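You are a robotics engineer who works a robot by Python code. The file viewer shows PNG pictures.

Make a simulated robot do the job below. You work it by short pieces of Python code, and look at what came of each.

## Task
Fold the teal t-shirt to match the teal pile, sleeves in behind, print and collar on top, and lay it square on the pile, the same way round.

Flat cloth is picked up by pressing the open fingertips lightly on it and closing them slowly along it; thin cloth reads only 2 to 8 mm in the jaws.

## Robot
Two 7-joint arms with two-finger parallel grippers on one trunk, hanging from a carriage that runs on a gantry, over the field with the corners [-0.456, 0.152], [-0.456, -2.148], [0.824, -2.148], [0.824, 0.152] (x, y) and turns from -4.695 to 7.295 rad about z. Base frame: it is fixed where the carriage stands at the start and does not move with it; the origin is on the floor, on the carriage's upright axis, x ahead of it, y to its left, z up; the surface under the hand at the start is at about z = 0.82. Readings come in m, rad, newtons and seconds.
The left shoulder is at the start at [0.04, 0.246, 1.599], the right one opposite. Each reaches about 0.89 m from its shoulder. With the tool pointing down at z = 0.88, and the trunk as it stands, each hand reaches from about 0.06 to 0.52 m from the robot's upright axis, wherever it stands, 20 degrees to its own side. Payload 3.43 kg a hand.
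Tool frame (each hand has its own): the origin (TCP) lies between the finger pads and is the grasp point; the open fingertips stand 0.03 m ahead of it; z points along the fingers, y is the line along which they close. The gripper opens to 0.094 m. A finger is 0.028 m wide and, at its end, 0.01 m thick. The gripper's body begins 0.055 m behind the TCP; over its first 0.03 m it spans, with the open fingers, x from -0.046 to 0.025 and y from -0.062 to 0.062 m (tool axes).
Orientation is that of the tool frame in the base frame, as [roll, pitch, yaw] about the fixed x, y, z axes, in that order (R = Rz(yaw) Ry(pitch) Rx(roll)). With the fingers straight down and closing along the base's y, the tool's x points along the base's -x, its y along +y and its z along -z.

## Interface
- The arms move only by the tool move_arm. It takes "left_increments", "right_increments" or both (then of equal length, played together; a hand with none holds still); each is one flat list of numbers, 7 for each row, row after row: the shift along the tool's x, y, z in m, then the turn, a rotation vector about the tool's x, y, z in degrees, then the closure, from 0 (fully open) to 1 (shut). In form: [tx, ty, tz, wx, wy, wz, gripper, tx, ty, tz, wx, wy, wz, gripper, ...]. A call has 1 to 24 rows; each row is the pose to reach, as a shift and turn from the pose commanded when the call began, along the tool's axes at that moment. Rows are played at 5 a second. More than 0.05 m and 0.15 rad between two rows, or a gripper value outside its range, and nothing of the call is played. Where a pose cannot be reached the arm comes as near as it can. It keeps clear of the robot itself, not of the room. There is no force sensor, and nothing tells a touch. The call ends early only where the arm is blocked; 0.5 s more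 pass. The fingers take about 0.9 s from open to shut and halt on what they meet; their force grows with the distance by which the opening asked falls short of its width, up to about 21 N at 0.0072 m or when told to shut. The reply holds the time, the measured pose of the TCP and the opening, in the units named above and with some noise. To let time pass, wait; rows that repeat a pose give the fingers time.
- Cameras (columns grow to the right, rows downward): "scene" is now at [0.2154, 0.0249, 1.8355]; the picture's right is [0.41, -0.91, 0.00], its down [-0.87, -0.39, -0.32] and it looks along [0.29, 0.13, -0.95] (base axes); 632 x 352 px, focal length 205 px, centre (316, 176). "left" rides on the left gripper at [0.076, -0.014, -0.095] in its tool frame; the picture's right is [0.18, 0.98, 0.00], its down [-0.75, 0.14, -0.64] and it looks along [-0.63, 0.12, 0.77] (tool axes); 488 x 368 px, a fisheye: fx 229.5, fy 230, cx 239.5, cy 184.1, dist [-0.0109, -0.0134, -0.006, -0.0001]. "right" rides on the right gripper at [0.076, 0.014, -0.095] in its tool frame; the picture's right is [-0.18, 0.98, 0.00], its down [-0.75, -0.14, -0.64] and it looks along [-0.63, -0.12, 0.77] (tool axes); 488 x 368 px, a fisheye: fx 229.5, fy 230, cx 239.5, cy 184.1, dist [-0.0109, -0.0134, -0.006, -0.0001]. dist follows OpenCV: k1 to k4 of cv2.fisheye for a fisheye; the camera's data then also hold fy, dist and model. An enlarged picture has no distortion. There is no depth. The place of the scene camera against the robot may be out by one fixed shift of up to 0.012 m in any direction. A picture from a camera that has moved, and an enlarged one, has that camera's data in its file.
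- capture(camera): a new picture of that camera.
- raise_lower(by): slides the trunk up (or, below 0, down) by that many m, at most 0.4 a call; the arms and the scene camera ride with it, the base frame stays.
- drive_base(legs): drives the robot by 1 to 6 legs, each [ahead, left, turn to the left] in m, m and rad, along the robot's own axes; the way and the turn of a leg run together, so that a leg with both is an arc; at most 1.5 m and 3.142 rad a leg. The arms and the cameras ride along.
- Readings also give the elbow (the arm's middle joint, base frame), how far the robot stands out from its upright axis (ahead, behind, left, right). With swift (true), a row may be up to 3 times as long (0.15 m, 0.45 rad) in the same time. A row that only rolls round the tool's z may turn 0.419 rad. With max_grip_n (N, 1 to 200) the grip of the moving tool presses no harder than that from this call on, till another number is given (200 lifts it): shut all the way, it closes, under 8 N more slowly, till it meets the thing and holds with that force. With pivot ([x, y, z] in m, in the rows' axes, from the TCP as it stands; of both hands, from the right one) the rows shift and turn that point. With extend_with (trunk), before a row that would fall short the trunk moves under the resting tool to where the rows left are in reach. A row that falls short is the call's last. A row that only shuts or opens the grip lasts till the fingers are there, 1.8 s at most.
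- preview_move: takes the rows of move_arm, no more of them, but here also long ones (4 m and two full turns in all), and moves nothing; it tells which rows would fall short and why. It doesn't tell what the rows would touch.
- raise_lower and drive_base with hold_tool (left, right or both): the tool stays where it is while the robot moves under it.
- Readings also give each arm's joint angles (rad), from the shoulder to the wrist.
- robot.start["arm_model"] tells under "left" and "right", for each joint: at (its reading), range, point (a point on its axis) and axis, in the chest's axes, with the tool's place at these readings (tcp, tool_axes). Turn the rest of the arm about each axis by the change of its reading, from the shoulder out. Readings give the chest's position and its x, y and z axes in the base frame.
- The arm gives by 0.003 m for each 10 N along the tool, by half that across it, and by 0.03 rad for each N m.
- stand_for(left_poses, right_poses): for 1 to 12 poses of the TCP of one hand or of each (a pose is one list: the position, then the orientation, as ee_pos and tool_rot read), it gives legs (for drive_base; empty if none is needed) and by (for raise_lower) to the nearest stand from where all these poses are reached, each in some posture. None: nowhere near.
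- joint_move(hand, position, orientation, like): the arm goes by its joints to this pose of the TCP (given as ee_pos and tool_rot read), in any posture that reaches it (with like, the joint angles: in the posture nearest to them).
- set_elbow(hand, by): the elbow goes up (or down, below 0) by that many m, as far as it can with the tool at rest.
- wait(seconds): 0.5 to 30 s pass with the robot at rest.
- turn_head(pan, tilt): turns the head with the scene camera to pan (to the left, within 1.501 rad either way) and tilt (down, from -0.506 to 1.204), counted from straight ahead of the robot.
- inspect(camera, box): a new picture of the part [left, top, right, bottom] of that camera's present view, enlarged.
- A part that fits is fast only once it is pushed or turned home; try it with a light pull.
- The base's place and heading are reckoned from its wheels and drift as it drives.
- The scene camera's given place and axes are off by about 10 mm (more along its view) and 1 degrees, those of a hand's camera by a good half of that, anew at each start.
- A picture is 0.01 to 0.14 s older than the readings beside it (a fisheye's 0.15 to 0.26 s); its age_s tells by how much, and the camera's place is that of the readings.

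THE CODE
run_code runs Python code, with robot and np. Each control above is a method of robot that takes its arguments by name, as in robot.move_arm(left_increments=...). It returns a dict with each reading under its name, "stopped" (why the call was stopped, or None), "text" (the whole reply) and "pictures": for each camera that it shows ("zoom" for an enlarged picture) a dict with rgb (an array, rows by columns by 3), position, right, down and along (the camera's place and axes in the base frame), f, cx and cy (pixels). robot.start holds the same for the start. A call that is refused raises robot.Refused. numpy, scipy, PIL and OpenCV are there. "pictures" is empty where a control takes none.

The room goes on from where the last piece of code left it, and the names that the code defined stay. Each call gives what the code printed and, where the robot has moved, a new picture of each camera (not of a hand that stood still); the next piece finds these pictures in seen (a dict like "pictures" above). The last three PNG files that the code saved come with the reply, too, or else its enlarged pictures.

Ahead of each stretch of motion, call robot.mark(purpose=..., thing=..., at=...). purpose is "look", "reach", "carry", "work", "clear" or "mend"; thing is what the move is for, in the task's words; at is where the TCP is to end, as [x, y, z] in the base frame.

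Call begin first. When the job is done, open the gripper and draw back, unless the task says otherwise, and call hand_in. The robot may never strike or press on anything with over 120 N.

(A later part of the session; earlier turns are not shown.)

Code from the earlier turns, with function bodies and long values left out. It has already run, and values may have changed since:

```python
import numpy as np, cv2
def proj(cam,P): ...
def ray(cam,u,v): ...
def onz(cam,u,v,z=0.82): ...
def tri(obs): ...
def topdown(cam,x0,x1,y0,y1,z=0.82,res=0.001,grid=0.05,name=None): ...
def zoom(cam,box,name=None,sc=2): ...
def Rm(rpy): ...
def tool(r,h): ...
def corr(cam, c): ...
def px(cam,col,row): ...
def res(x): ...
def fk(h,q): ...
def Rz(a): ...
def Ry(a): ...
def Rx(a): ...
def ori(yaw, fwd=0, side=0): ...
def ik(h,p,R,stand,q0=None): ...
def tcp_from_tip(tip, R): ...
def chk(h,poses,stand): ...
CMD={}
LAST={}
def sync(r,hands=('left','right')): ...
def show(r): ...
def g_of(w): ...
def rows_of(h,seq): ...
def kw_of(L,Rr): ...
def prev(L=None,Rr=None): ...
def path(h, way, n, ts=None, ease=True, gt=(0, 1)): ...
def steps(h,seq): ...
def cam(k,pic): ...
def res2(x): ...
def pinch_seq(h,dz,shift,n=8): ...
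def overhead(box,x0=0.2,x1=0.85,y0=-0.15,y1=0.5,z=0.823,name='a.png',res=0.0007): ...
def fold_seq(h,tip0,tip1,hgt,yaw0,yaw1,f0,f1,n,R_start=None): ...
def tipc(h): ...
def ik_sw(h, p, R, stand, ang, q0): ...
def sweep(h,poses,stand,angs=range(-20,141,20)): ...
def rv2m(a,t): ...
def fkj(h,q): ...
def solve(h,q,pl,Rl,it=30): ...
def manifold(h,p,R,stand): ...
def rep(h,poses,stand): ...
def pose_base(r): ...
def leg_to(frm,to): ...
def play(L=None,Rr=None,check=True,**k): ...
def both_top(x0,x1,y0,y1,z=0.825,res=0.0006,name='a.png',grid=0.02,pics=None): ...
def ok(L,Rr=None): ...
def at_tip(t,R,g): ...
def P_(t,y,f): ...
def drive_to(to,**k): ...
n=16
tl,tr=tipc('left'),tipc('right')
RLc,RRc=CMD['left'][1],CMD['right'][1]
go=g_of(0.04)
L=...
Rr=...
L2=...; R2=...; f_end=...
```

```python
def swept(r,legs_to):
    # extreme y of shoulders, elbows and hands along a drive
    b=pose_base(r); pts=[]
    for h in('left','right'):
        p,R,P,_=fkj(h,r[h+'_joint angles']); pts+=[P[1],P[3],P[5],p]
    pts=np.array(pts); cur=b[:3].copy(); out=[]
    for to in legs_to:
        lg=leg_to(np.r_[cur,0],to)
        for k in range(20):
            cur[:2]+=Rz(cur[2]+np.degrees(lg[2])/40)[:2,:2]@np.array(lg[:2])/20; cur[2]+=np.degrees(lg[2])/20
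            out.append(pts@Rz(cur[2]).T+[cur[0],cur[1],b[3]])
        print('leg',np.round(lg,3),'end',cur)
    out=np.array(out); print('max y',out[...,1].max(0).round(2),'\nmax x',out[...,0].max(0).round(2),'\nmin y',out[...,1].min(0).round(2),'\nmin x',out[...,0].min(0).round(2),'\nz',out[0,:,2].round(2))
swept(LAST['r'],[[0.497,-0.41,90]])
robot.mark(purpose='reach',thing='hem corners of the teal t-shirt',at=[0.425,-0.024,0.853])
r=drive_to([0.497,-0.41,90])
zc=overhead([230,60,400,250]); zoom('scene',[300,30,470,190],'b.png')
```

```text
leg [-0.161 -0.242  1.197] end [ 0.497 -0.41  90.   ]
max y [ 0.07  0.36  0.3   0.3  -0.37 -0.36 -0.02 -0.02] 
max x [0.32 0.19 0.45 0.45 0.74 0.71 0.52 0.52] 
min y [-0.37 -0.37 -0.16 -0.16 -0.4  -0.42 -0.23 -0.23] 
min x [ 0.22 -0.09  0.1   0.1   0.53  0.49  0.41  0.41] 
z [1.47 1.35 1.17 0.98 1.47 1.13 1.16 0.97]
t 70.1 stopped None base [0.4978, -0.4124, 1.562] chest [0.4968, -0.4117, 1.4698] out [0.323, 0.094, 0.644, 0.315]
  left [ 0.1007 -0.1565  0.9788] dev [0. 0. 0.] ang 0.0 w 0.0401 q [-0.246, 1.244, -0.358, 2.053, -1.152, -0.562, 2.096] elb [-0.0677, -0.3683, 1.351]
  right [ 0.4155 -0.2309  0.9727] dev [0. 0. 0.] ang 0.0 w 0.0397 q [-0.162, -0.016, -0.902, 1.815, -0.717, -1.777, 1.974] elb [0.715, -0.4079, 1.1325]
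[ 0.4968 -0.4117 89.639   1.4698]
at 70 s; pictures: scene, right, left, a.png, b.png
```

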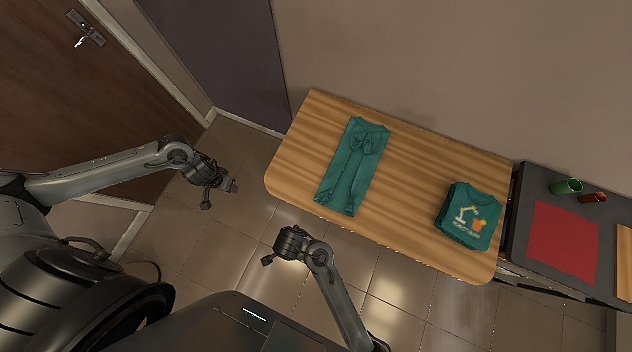

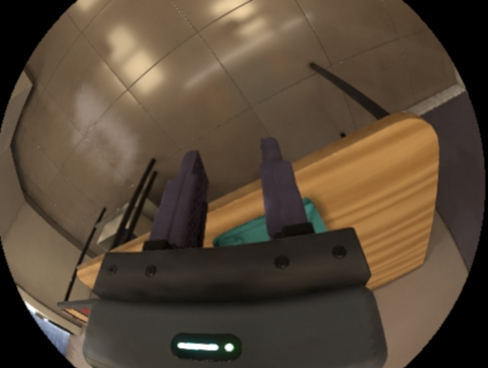

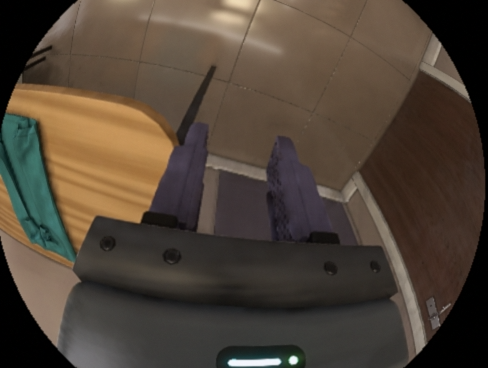

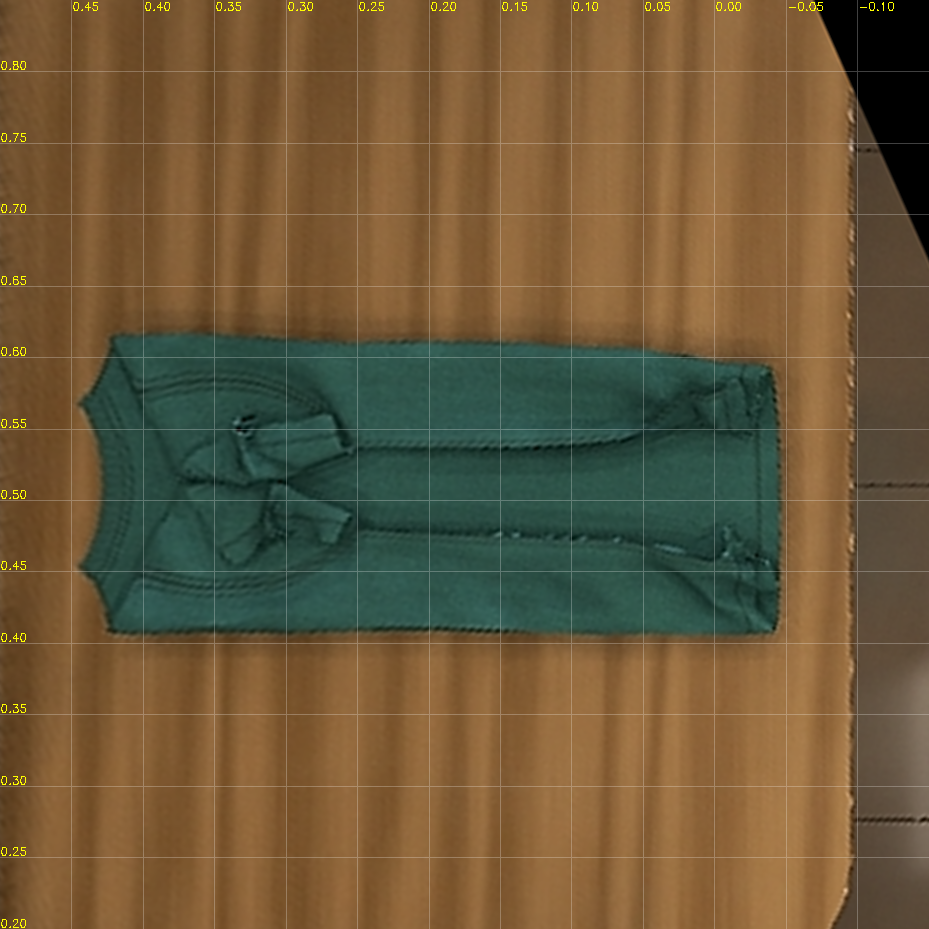

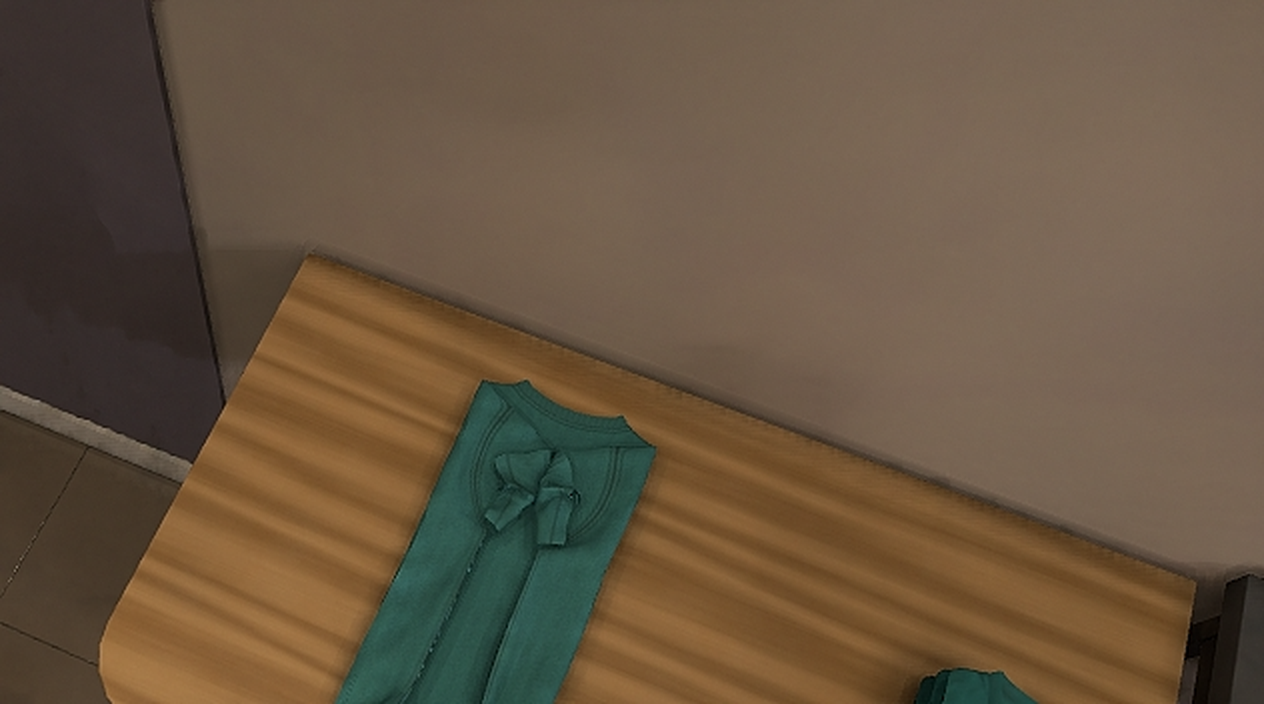

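```python
RL=ori(0,0); RR_=ori(180,0); g36=g_of(0.036)
xl,xr,yp=0.431,0.572,-0.018
aL=path('left',[at_tip([0.36,-0.04,0.92],ori(15,0),g36),at_tip([xl,yp,0.865],RL,g36)],16,gt=(0,0.3))
aR=path('right',[at_tip([0.56,-0.06,0.92],ori(160,0),g36),at_tip([xr,yp,0.865],RR_,g36)],16,gt=(0,0.3))
print(steps('left',aL),steps('right',aR))
rest=[(yp,0.824),(-0.10,0.88),(-0.18,0.92),(-0.11,0.97),(-0.02,0.98),(0.08,0.93),(0.145,0.86)]
fL=[at_tip([xl,y,z],RL,1) for y,z in rest]; fR=[at_tip([xr,y,z],RR_,1) for y,z in rest]
prev(aL+fL,aR+fR)
st=pose_base(LAST['r']); rep('left',[fL[i][:2] for i in (0,2,6)],st); rep('right',[fR[i][:2] for i in (0,2,6)],st)
```

```text
(np.float64(0.029250805927787987), 0.15243094620828943) (np.float64(0.023495880342916862), 0.16677708552824022)
every row is in reach
left [ 0.43 -0.02  0.85] best margin 0.54 q [ 1.03  0.22 -1.96  1.26 -0.93 -0.35  1.04] elbow [ 0.21 -0.09  1.29] y range -0.34..-0.05 q3 -2.6..-0.2
left [ 0.43 -0.18  0.95] best margin 0.36 q [-0.29  0.27 -0.72  2.04  0.01 -1.64 -0.82] elbow [ 0.18 -0.44  1.14] y range -0.46..-0.32 q3 -1.3..-0.2
left [0.43 0.14 0.89] best margin 0.35 q [ 0.77 -0.05 -0.64  0.51 -0.84 -1.03 -0.29] elbow [ 0.29 -0.12  1.25] y range -0.18..-0.09 q3 -1.2..0.8
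right [ 0.57 -0.02  0.85] best margin 0.55 q [ 1.05  0.22 -1.99  1.27 -0.91 -0.33  1.04] elbow [ 0.79 -0.09  1.29] y range -0.34..-0.05 q3 -2.5..-0.2
right [ 0.57 -0.18  0.95] best margin 0.37 q [-0.31  0.27 -0.69  2.04  0.01 -1.64 -0.85] elbow [ 0.81 -0.45  1.15] y range -0.47..-0.33 q3 -1.3..-0.2
right [0.57 0.14 0.89] best margin 0.36 q [ 0.79 -0.05 -0.66  0.49 -0.86 -1.   -0.27] elbow [ 0.71 -0.12  1.25] y range -0.18..-0.09 q3 -1.2..0.8
at 70 s; pictures: scene
```

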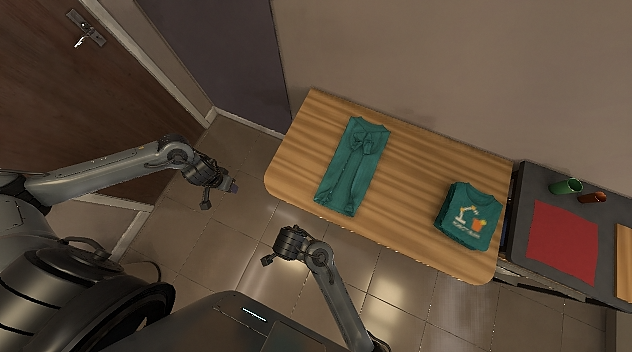

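```python
aL=path('left',[at_tip([0.36,-0.04,0.92],ori(15,0),g36),at_tip([xl,yp,0.865],RL,g36)],19,gt=(0,0.3))
aR=path('right',[at_tip([0.56,-0.06,0.92],ori(160,0),g36),at_tip([xr,yp,0.865],RR_,g36)],19,gt=(0,0.3))
print(steps('left',aL),steps('right',aR))
r=play(aL,aR)
both_top(0.37,0.63,-0.12,0.2,z=0.828,res=0.0005,name='a.png'); zoom('left',[100,20,380,230],'b.png'); zoom('right',[100,20,380,230],'c.png')
```

```text
(np.float64(0.02460920275042155), 0.12872000827516097) (np.float64(0.019796807552868383), 0.1408345769891626)
t 74.4 stopped None base [0.4979, -0.4125, 1.563] chest [0.497, -0.4119, 1.4698] out [0.492, 0.094, 0.391, 0.322]
  left [ 0.4319 -0.02    0.896 ] dev [ 0.9 -2.   1. ] ang 0.2 w 0.0357 q [0.939, 0.305, -1.665, 1.36, -1.14, -0.52, 0.976] elb [0.178, -0.1003, 1.2703]
  right [ 0.5715 -0.0179  0.8938] dev [-0.5  0.1 -1.2] ang 0.2 w 0.0358 q [0.18, 0.058, -0.408, 1.368, -1.119, -1.433, -0.066] elb [0.7505, -0.2876, 1.1416]
at 74 s; pictures: scene, right, left, a.png, b.png, c.png
```

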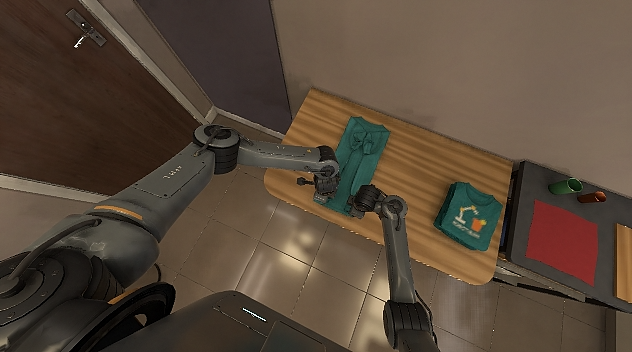

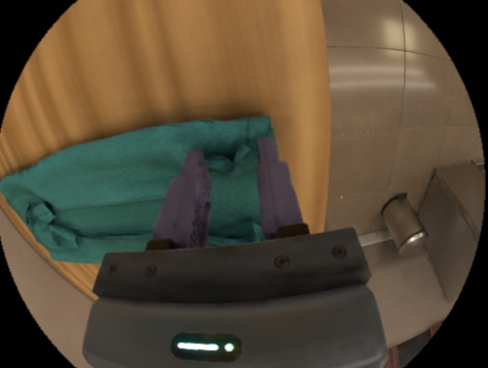

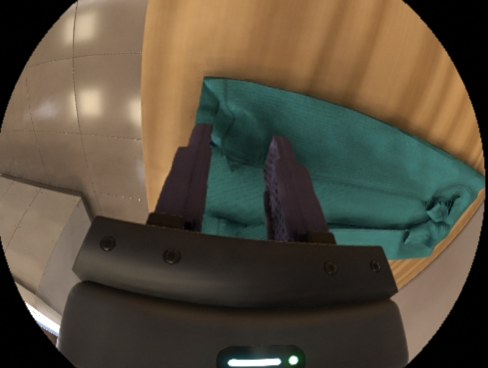

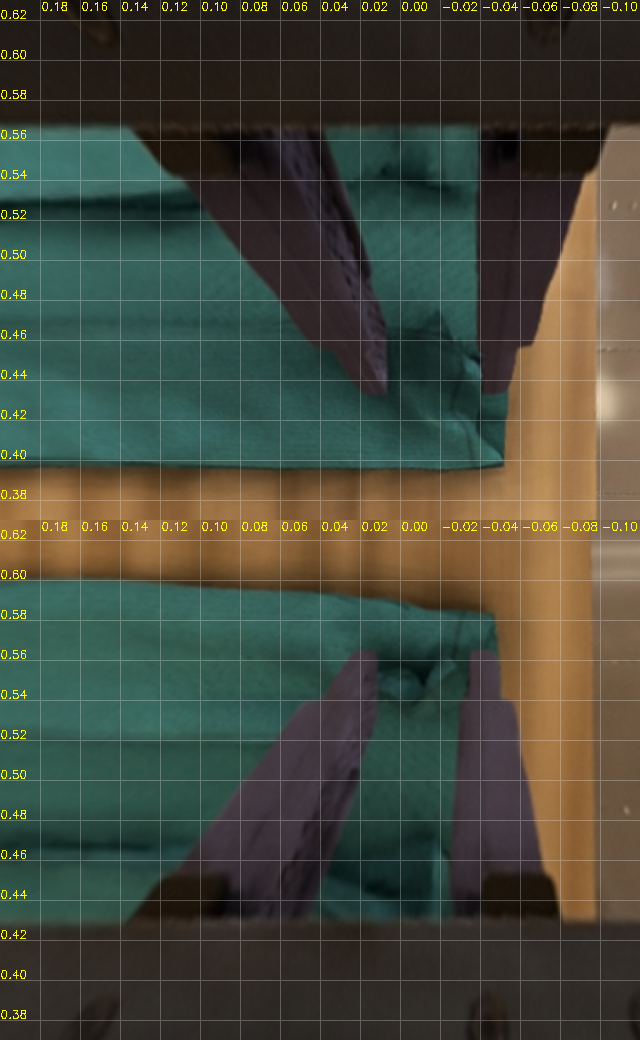

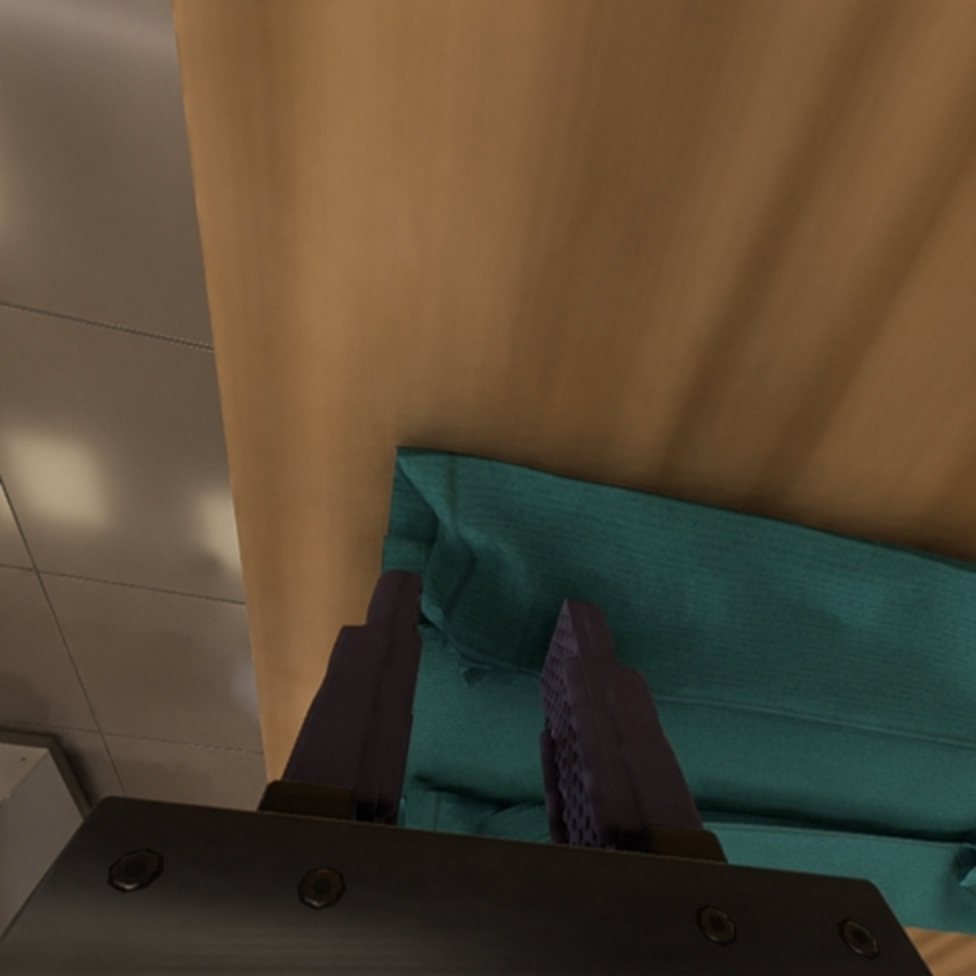

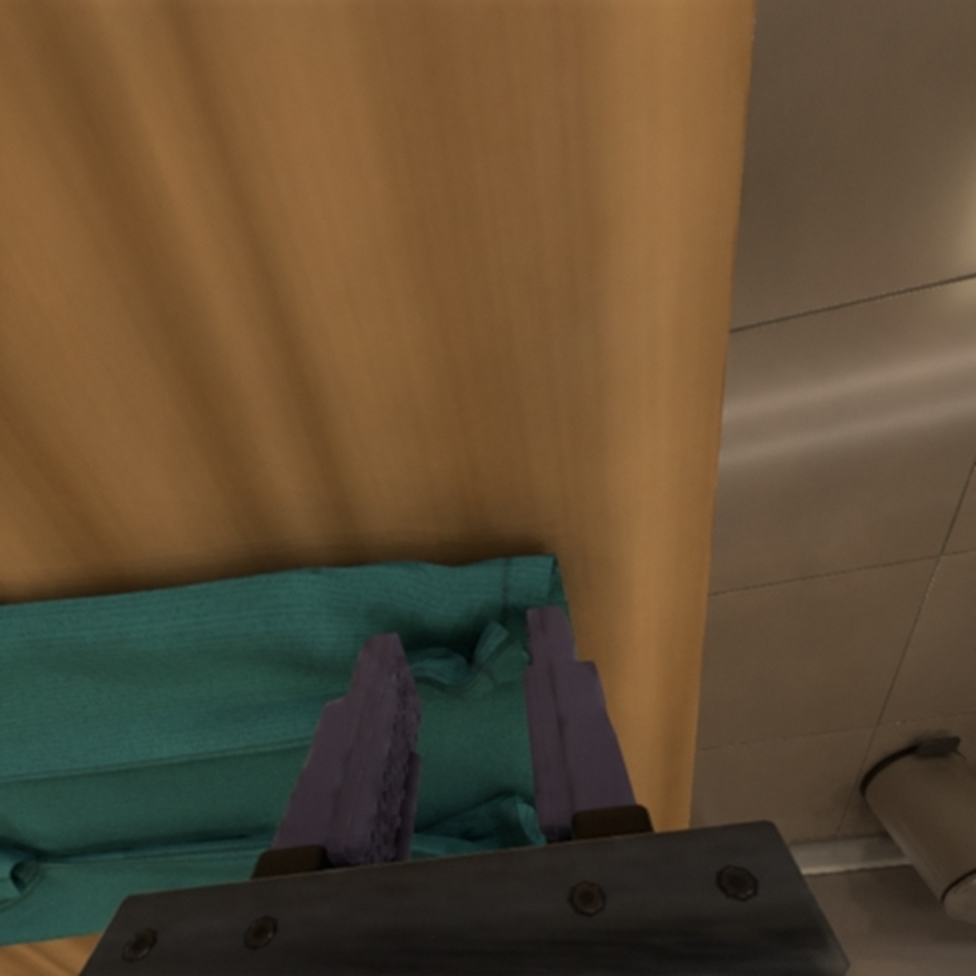

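```python
xl,xr=0.421,0.567
r=play(path('left',[at_tip([xl,-0.024,0.822],RL,g36)],5),path('right',[at_tip([xr,-0.022,0.8235],RR_,g36)],5))
zoom('left',[140,50,340,200],'b.png'); zoom('right',[140,60,340,210],'c.png')
```

```text
t 75.7 stopped None base [0.4979, -0.4125, 1.563] chest [0.4971, -0.4114, 1.4702] out [0.484, 0.094, 0.39, 0.352]
  left [ 0.4215 -0.0239  0.8541] dev [0.5 0.1 2.1] ang 0.0 w 0.0359 q [0.883, 0.295, -1.702, 1.26, -1.019, -0.513, 0.869] elb [0.1828, -0.1166, 1.2562]
  right [ 0.5675 -0.0209  0.857 ] dev [0.5 1.1 3.5] ang 0.4 w 0.0353 q [0.234, 0.134, -0.597, 1.269, -0.929, -1.271, -0.101] elb [0.77, -0.271, 1.149]
at 76 s; pictures: scene, right, left, b.png, c.png
```

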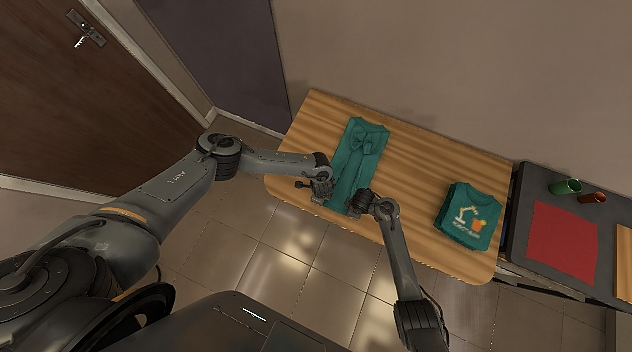

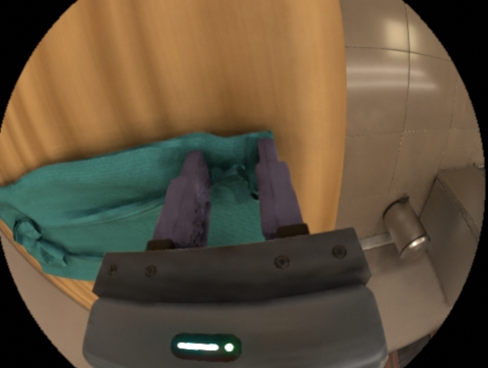

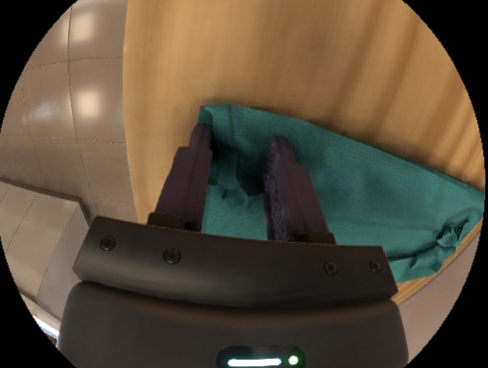

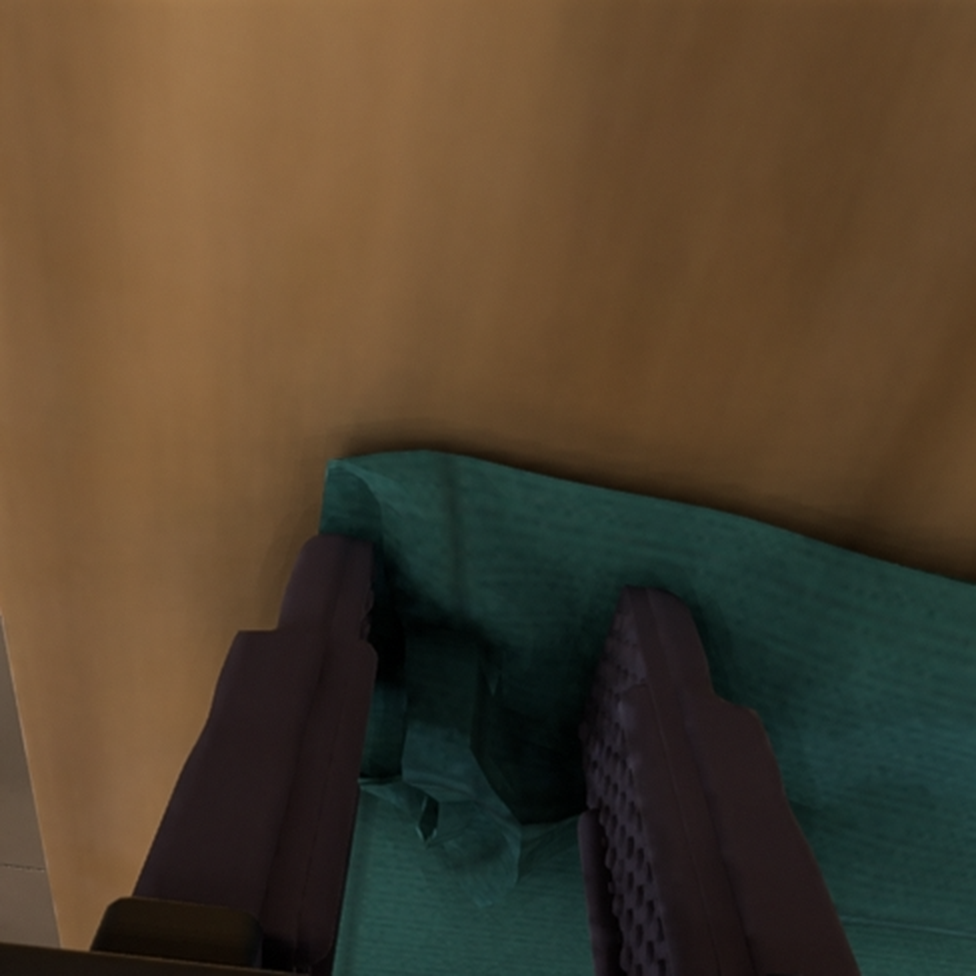

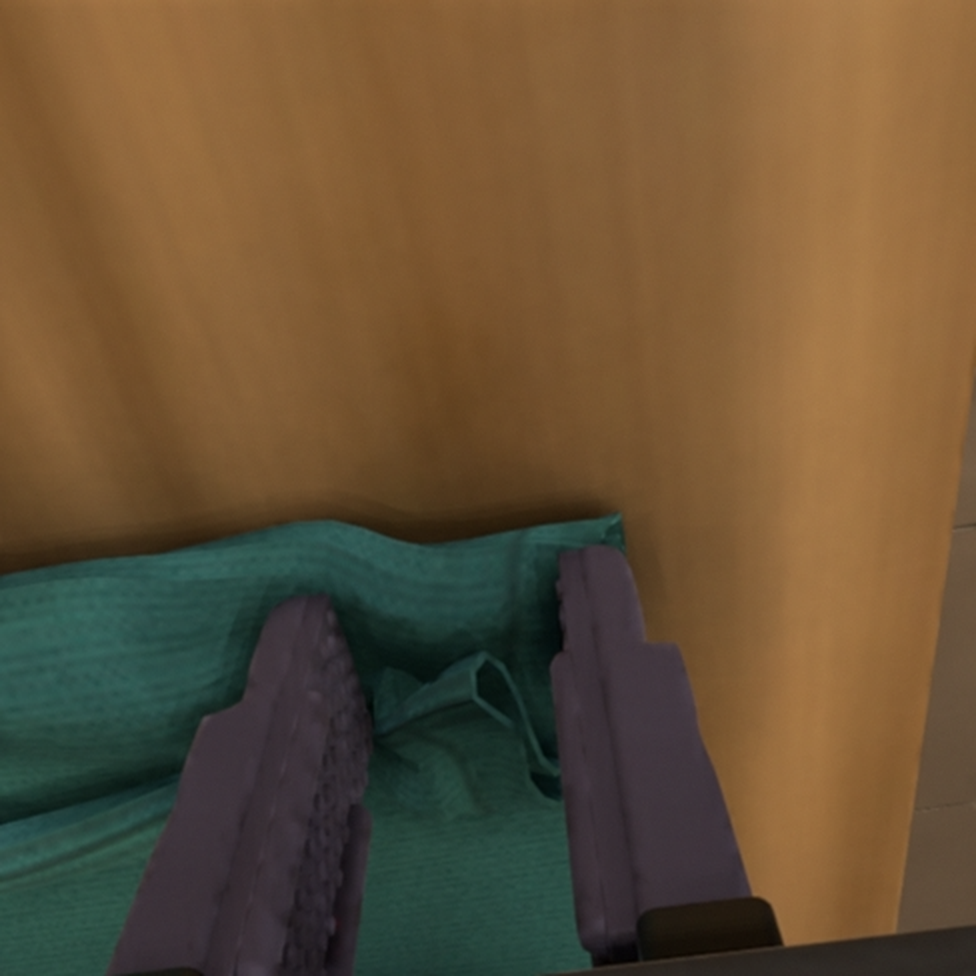

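```python
r=play(pinch_seq('left',0,[0,0,0],n=5),pinch_seq('right',0,[0,0,0],n=5))
zoom('left',[140,50,340,200],'b.png'); zoom('right',[140,60,340,210],'c.png'); zc=overhead([290,100,410,230],x0=0.33,x1=0.68,res=0.0006)
```

```text
t 84.6 stopped None base [0.4979, -0.4125, 1.563] chest [0.4969, -0.4113, 1.4699] out [0.483, 0.094, 0.392, 0.352]
  left [ 0.4212 -0.0234  0.854 ] dev [0.2 0.6 2. ] ang 0.5 w 0.0076 q [0.881, 0.3, -1.7, 1.267, -1.012, -0.517, 0.867] elb [0.1813, -0.1192, 1.2538]
  right [ 0.5681 -0.0194  0.8566] dev [1.1 2.6 3.1] ang 0.5 w 0.008 q [0.234, 0.136, -0.6, 1.274, -0.925, -1.267, -0.101] elb [0.7735, -0.2712, 1.1487]
at 85 s; pictures: scene, right, left, b.png, c.png, a.png
```

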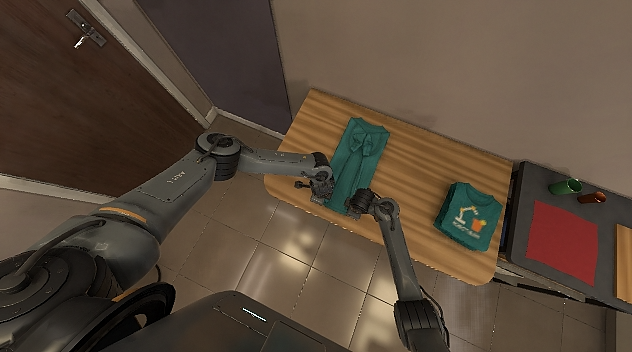

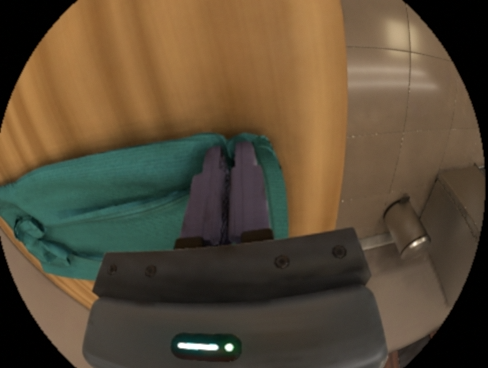

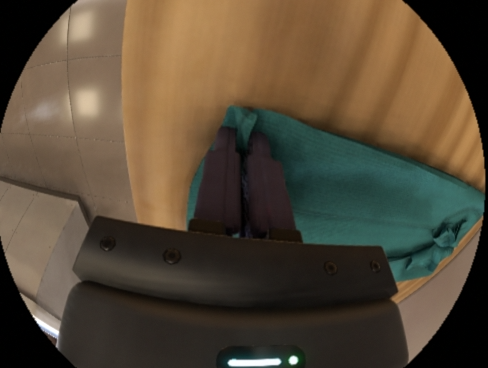

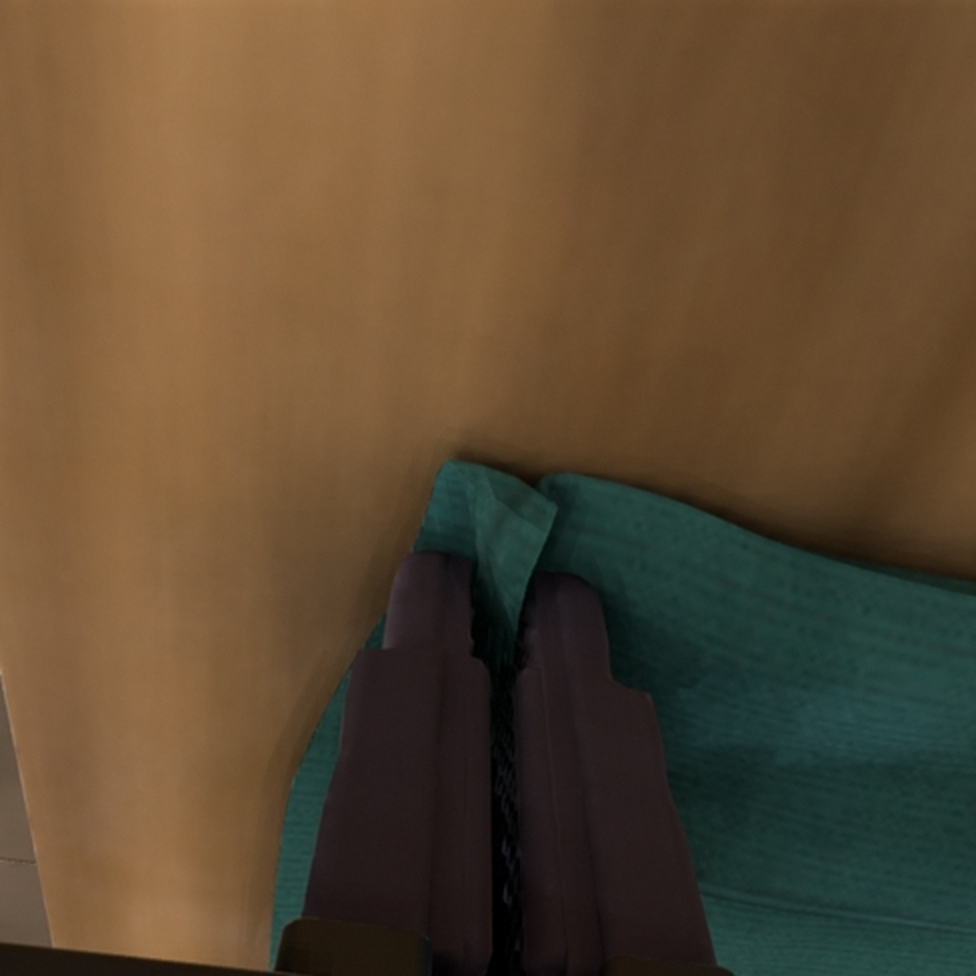

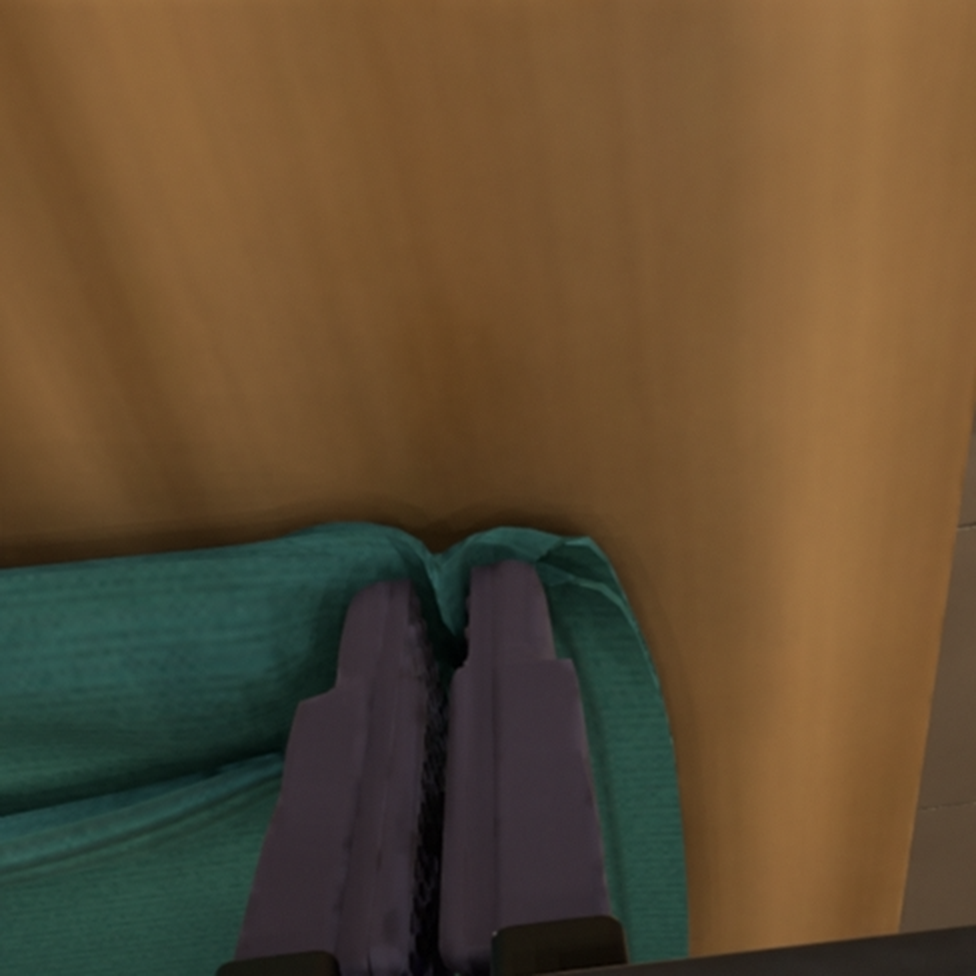

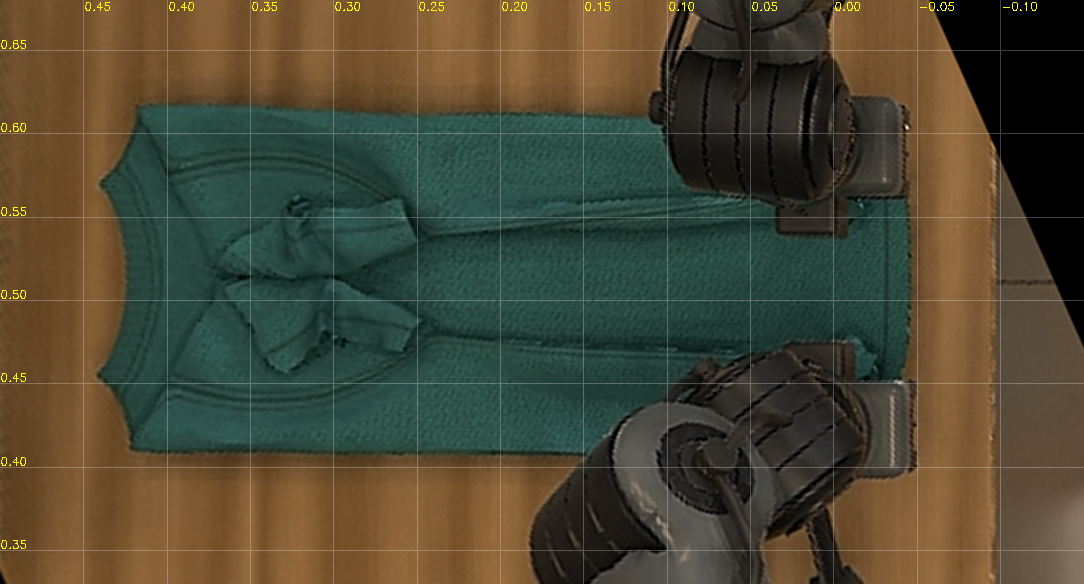

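```python
way=[(-0.045,0.852),(-0.105,0.89),(-0.18,0.925)]
L=path('left',[at_tip([xl,y,z],RL,1.0) for y,z in way],10); Rr=path('right',[at_tip([xr,y+0.002,z],RR_,1.0) for y,z in way],10)
robot.mark(purpose='work',thing='fold the teal t-shirt in half, hem up to the collar',at=[xl,0.145,0.89])
r=play(L,Rr)
zc=overhead([280,100,410,270],x0=0.33,x1=0.68,y0=-0.25,y1=0.35,res=0.0006); both_top(0.35,0.65,-0.15,0.3,z=0.825,res=0.0006,name='b.png')
```

```text
t 87.1 stopped None base [0.4979, -0.4125, 1.563] chest [0.497, -0.4118, 1.4699] out [0.389, 0.119, 0.416, 0.306]
  left [ 0.4205 -0.1804  0.9516] dev [-0.5 -0.4 -3.4] ang 0.3 w 0.0039 q [1.023, 0.387, -1.915, 1.977, -1.25, -0.684, 1.578] elb [0.1541, -0.0976, 1.2921]
  right [ 0.5674 -0.1785  0.9547] dev [ 0.4 -0.5 -0.3] ang 0.3 w 0.007 q [-0.361, -0.04, -0.3, 1.974, -1.162, -1.726, -0.15] elb [0.7238, -0.4692, 1.1466]
at 87 s; pictures: scene, right, left, a.png, b.png
```

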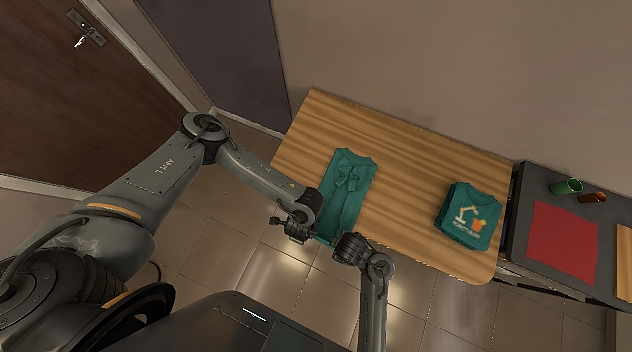

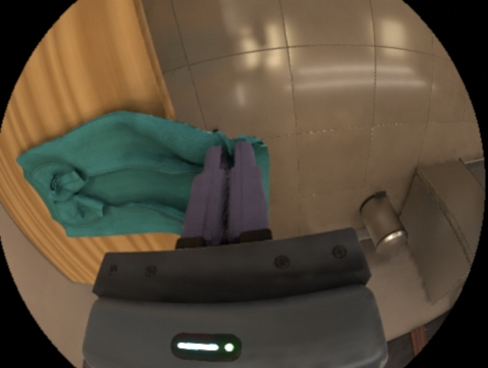

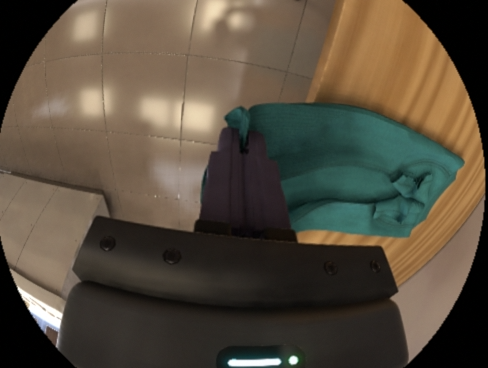

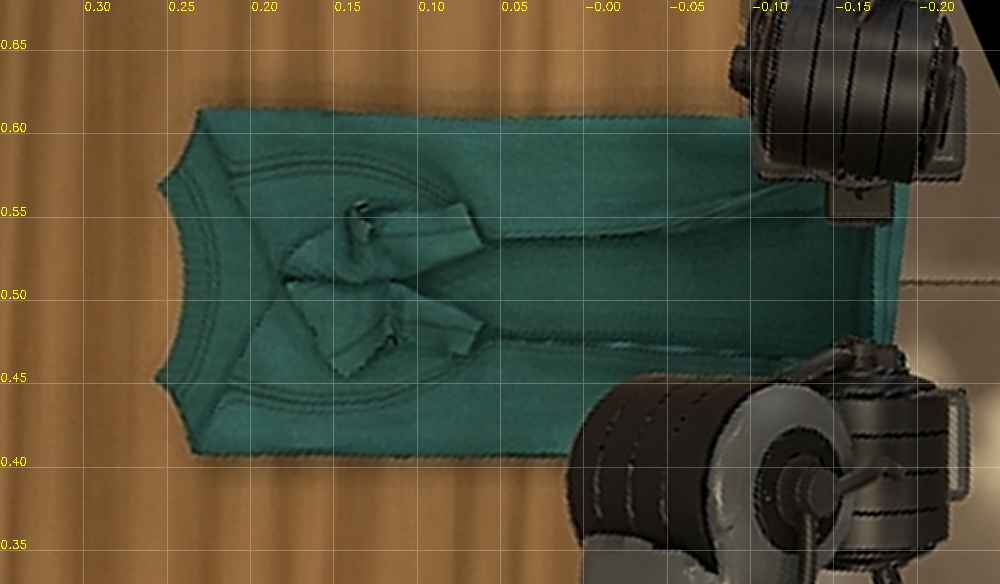

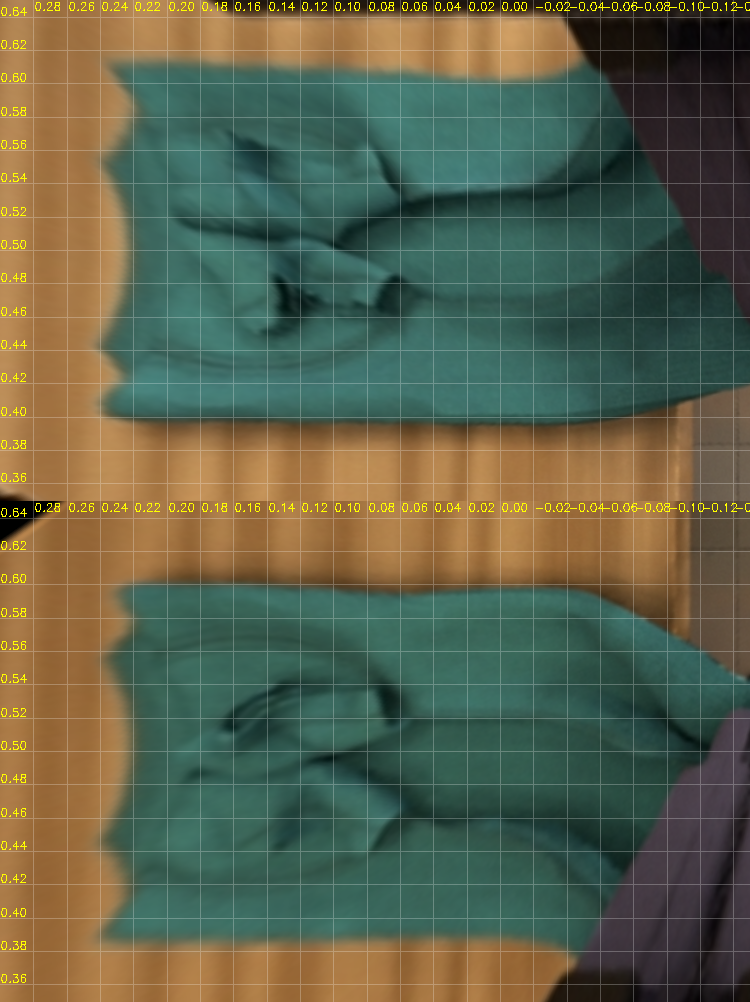

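```python
way=[(-0.178,0.965),(-0.12,0.99),(-0.03,0.995),(0.06,0.955),(0.125,0.885)]
L=path('left',[at_tip([xl+0.002,y,z],RL,1.0) for y,z in way],16); Rr=path('right',[at_tip([xr+0.002,y+0.002,z],RR_,1.0) for y,z in way],16)
r=play(L,Rr)
zc=overhead([280,100,410,270],x0=0.33,x1=0.68,y0=-0.25,y1=0.35,res=0.0006); both_top(0.35,0.65,-0.15,0.3,z=0.828,res=0.0006,name='b.png')
```

```text
t 92.0 stopped None base [0.4979, -0.4125, 1.563] chest [0.497, -0.412, 1.47] out [0.593, 0.094, 0.316, 0.31]
  left [0.4229 0.1243 0.9135] dev [-0.1 -0.7 -1.5] ang 0.3 w 0.0039 q [1.204, 0.031, -2.025, 0.789, -0.988, 0.044, 0.864] elb [0.2704, -0.0599, 1.3369]
  right [0.5706 0.1269 0.9162] dev [ 1.6 -0.1  1.2] ang 0.2 w 0.007 q [0.442, -0.113, -0.305, 0.997, -0.241, -1.443, -1.012] elb [0.699, -0.2037, 1.1814]
at 92 s; pictures: scene, right, left, a.png, b.png
```

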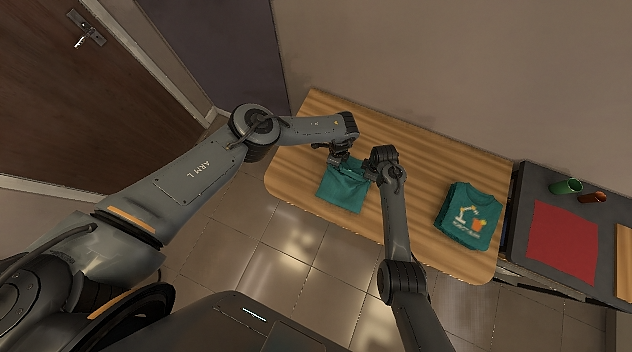

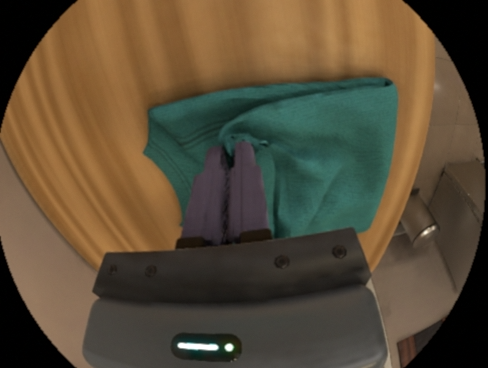

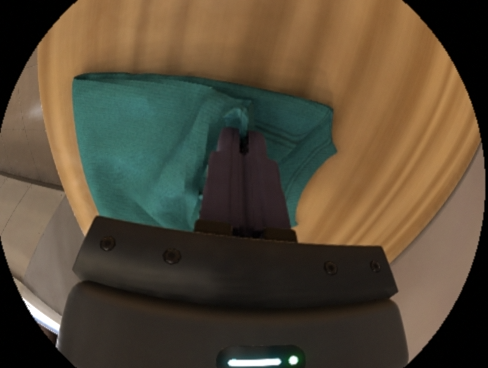

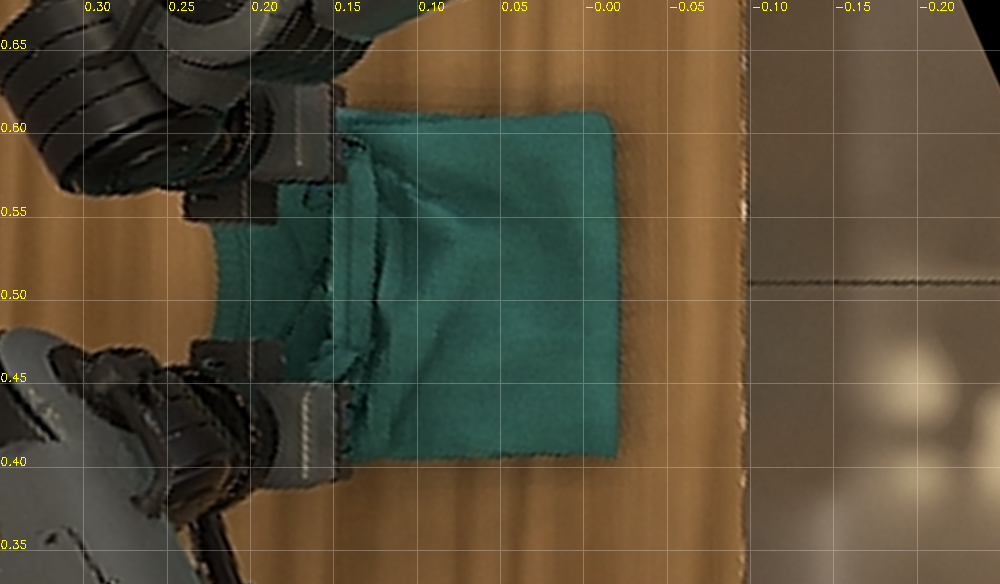

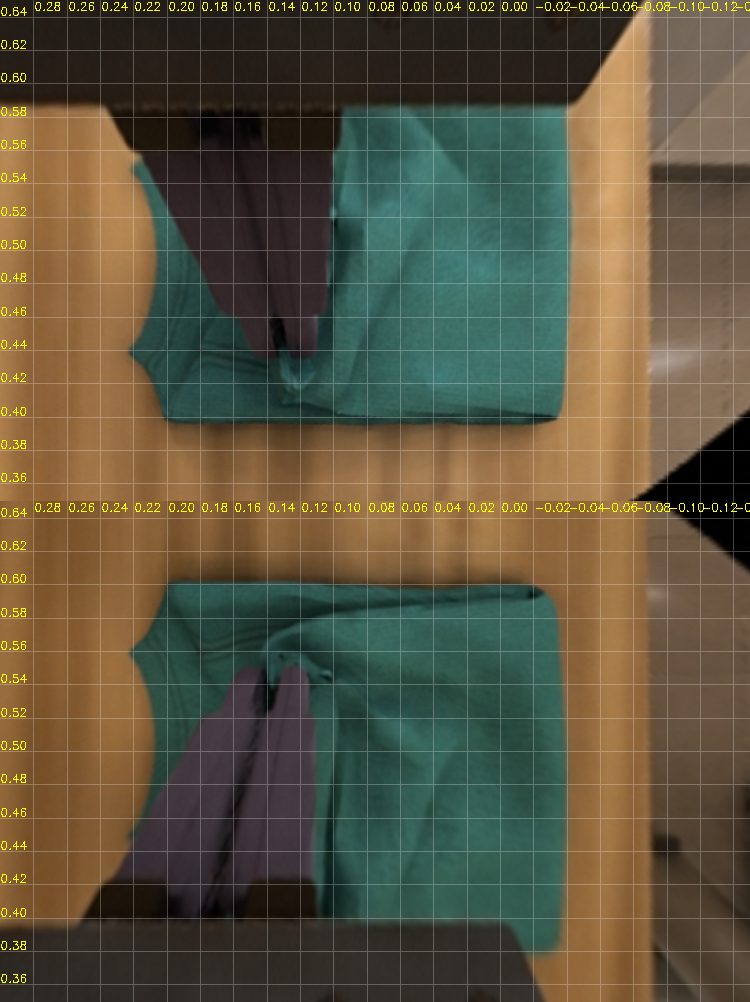

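```python
go=g_of(0.034)
seq=[(0.134,0.879,1),(0.147,0.869,1),(0.157,0.860,1),(0.160,0.856,1),(0.161,0.855,go),(0.163,0.855,go),(0.166,0.855,go),(0.169,0.856,go),(0.171,0.86,go)]
L=[at_tip([xl+0.002,y,z],RL,g) for y,z,g in seq]; Rr=[at_tip([xr+0.004,y+0.002,z],RR_,g) for y,z,g in seq]
up=[(0.172,0.872),(0.168,0.895),(0.155,0.925),(0.13,0.955),(0.095,0.975),(0.06,0.985),(0.035,0.99),(0.02,0.99)]
L2=[at_tip([xl+0.002,y,z],RL,go) for y,z in up]; R2=[at_tip([xr+0.004,y+0.002,z],RR_,go) for y,z in up]
prev(L+L2,Rr+R2)
r=play(L,Rr)
robot.mark(purpose='clear',thing='hem of the teal t-shirt',at=[float(v) for v in L2[-1][0]])
r=play(L2,R2)
zc=overhead([280,100,410,270],x0=0.33,x1=0.68,y0=-0.25,y1=0.35,res=0.0006,z=0.83); both_top(0.35,0.65,-0.15,0.3,z=0.83,res=0.0006,name='b.png'); zoom('left',[120,0,440,220],'c.png')
```

```text
left hand would fall short: row 6, 7, 8, 9, 10 (row 6: joint 3 at its end (1 is at the shoulder); short by 0.004 m and 0.0 rad; another posture of the arm reaches the last pose; with extend_with the robot looks for a place from which the rows are in reach)
Traceback (most recent call last):
  File "code47", line 8, in <module>
    r=play(L,Rr)
  File "code22", line 5, in play
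    if 'every row is in reach' not in t: raise RuntimeError(t)
                                         ^^^^^^^^^^^^^^^^^^^^^
RuntimeError: left hand would fall short: row 6, 7, 8, 9 (row 6: joint 3 at its end (1 is at the shoulder); short by 0.004 m and 0.0 rad; another posture of the arm reaches the last pose; with extend_with the robot looks for a place from which the rows are in reach)
at 92 s; pictures: scene
```

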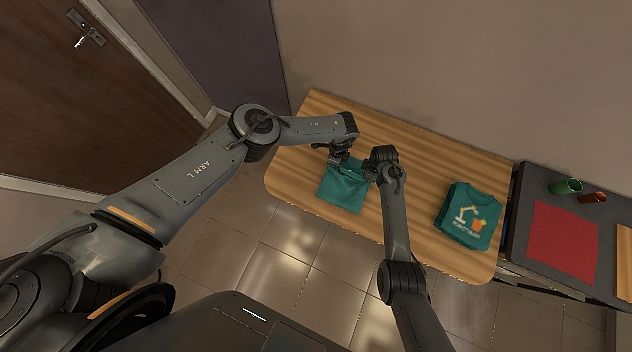

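```python
tl_=[2,4,5,6,6,6,6,6,6]; tu=[6,6,5,4,2,0,0,0]
L=[at_tip([xl+0.002,y,z],Rx(a)@RL,g) for (y,z,g),a in zip(seq,tl_)]; Rr=[at_tip([xr+0.004,y+0.002,z],Rx(a)@RR_,g) for (y,z,g),a in zip(seq,tl_)]
L2=[at_tip([xl+0.002,y,z],Rx(a)@RL,go) for (y,z),a in zip(up,tu)]; R2=[at_tip([xr+0.004,y+0.002,z],Rx(a)@RR_,go) for (y,z),a in zip(up,tu)]
assert ok(L+L2,Rr+R2)
r=play(L,Rr)
robot.mark(purpose='clear',thing='hem of the teal t-shirt',at=[float(v) for v in L2[-1][0]])
r=play(L2,R2)
zc=overhead([280,100,410,270],x0=0.33,x1=0.68,y0=-0.25,y1=0.35,res=0.0006,z=0.83); both_top(0.35,0.65,-0.15,0.3,z=0.83,res=0.0006,name='b.png'); zoom('left',[120,0,440,220],'c.png')
```

```text
t 94.5 stopped None base [0.4979, -0.4125, 1.563] chest [0.497, -0.4119, 1.47] out [0.625, 0.094, 0.31, 0.31]
  left [0.4206 0.1683 0.8884] dev [-2.4  0.4 -1.4] ang 0.2 w 0.0335 q [1.112, -0.124, -2.112, 0.415, -0.873, 0.134, 0.752] elb [0.3219, -0.0803, 1.3082]
  right [0.5707 0.1695 0.8904] dev [-0.3 -0.4  0.6] ang 0.2 w 0.0339 q [0.581, -0.119, -0.368, 0.716, -0.188, -1.196, -1.021] elb [0.6928, -0.1644, 1.2059]
t 96.6 stopped None base [0.4979, -0.4125, 1.563] chest [0.4964, -0.4126, 1.4718] out [0.505, 0.094, 0.405, 0.31]
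  left [0.4235 0.019  1.0205] dev [ 0.5 -1.   0.5] ang 0.2 w 0.0335 q [1.356, 0.34, -1.876, 1.614, -1.201, -0.216, 1.271] elb [0.171, -0.0493, 1.3923]
  right [0.5719 0.0207 1.0173] dev [ 0.9 -1.3 -2.7] ang 0.5 w 0.0339 q [0.093, -0.122, -0.288, 1.719, -0.33, -1.848, -0.958] elb [0.6924, -0.3121, 1.1405]
at 97 s; pictures: scene, right, left, a.png, b.png, c.png
```

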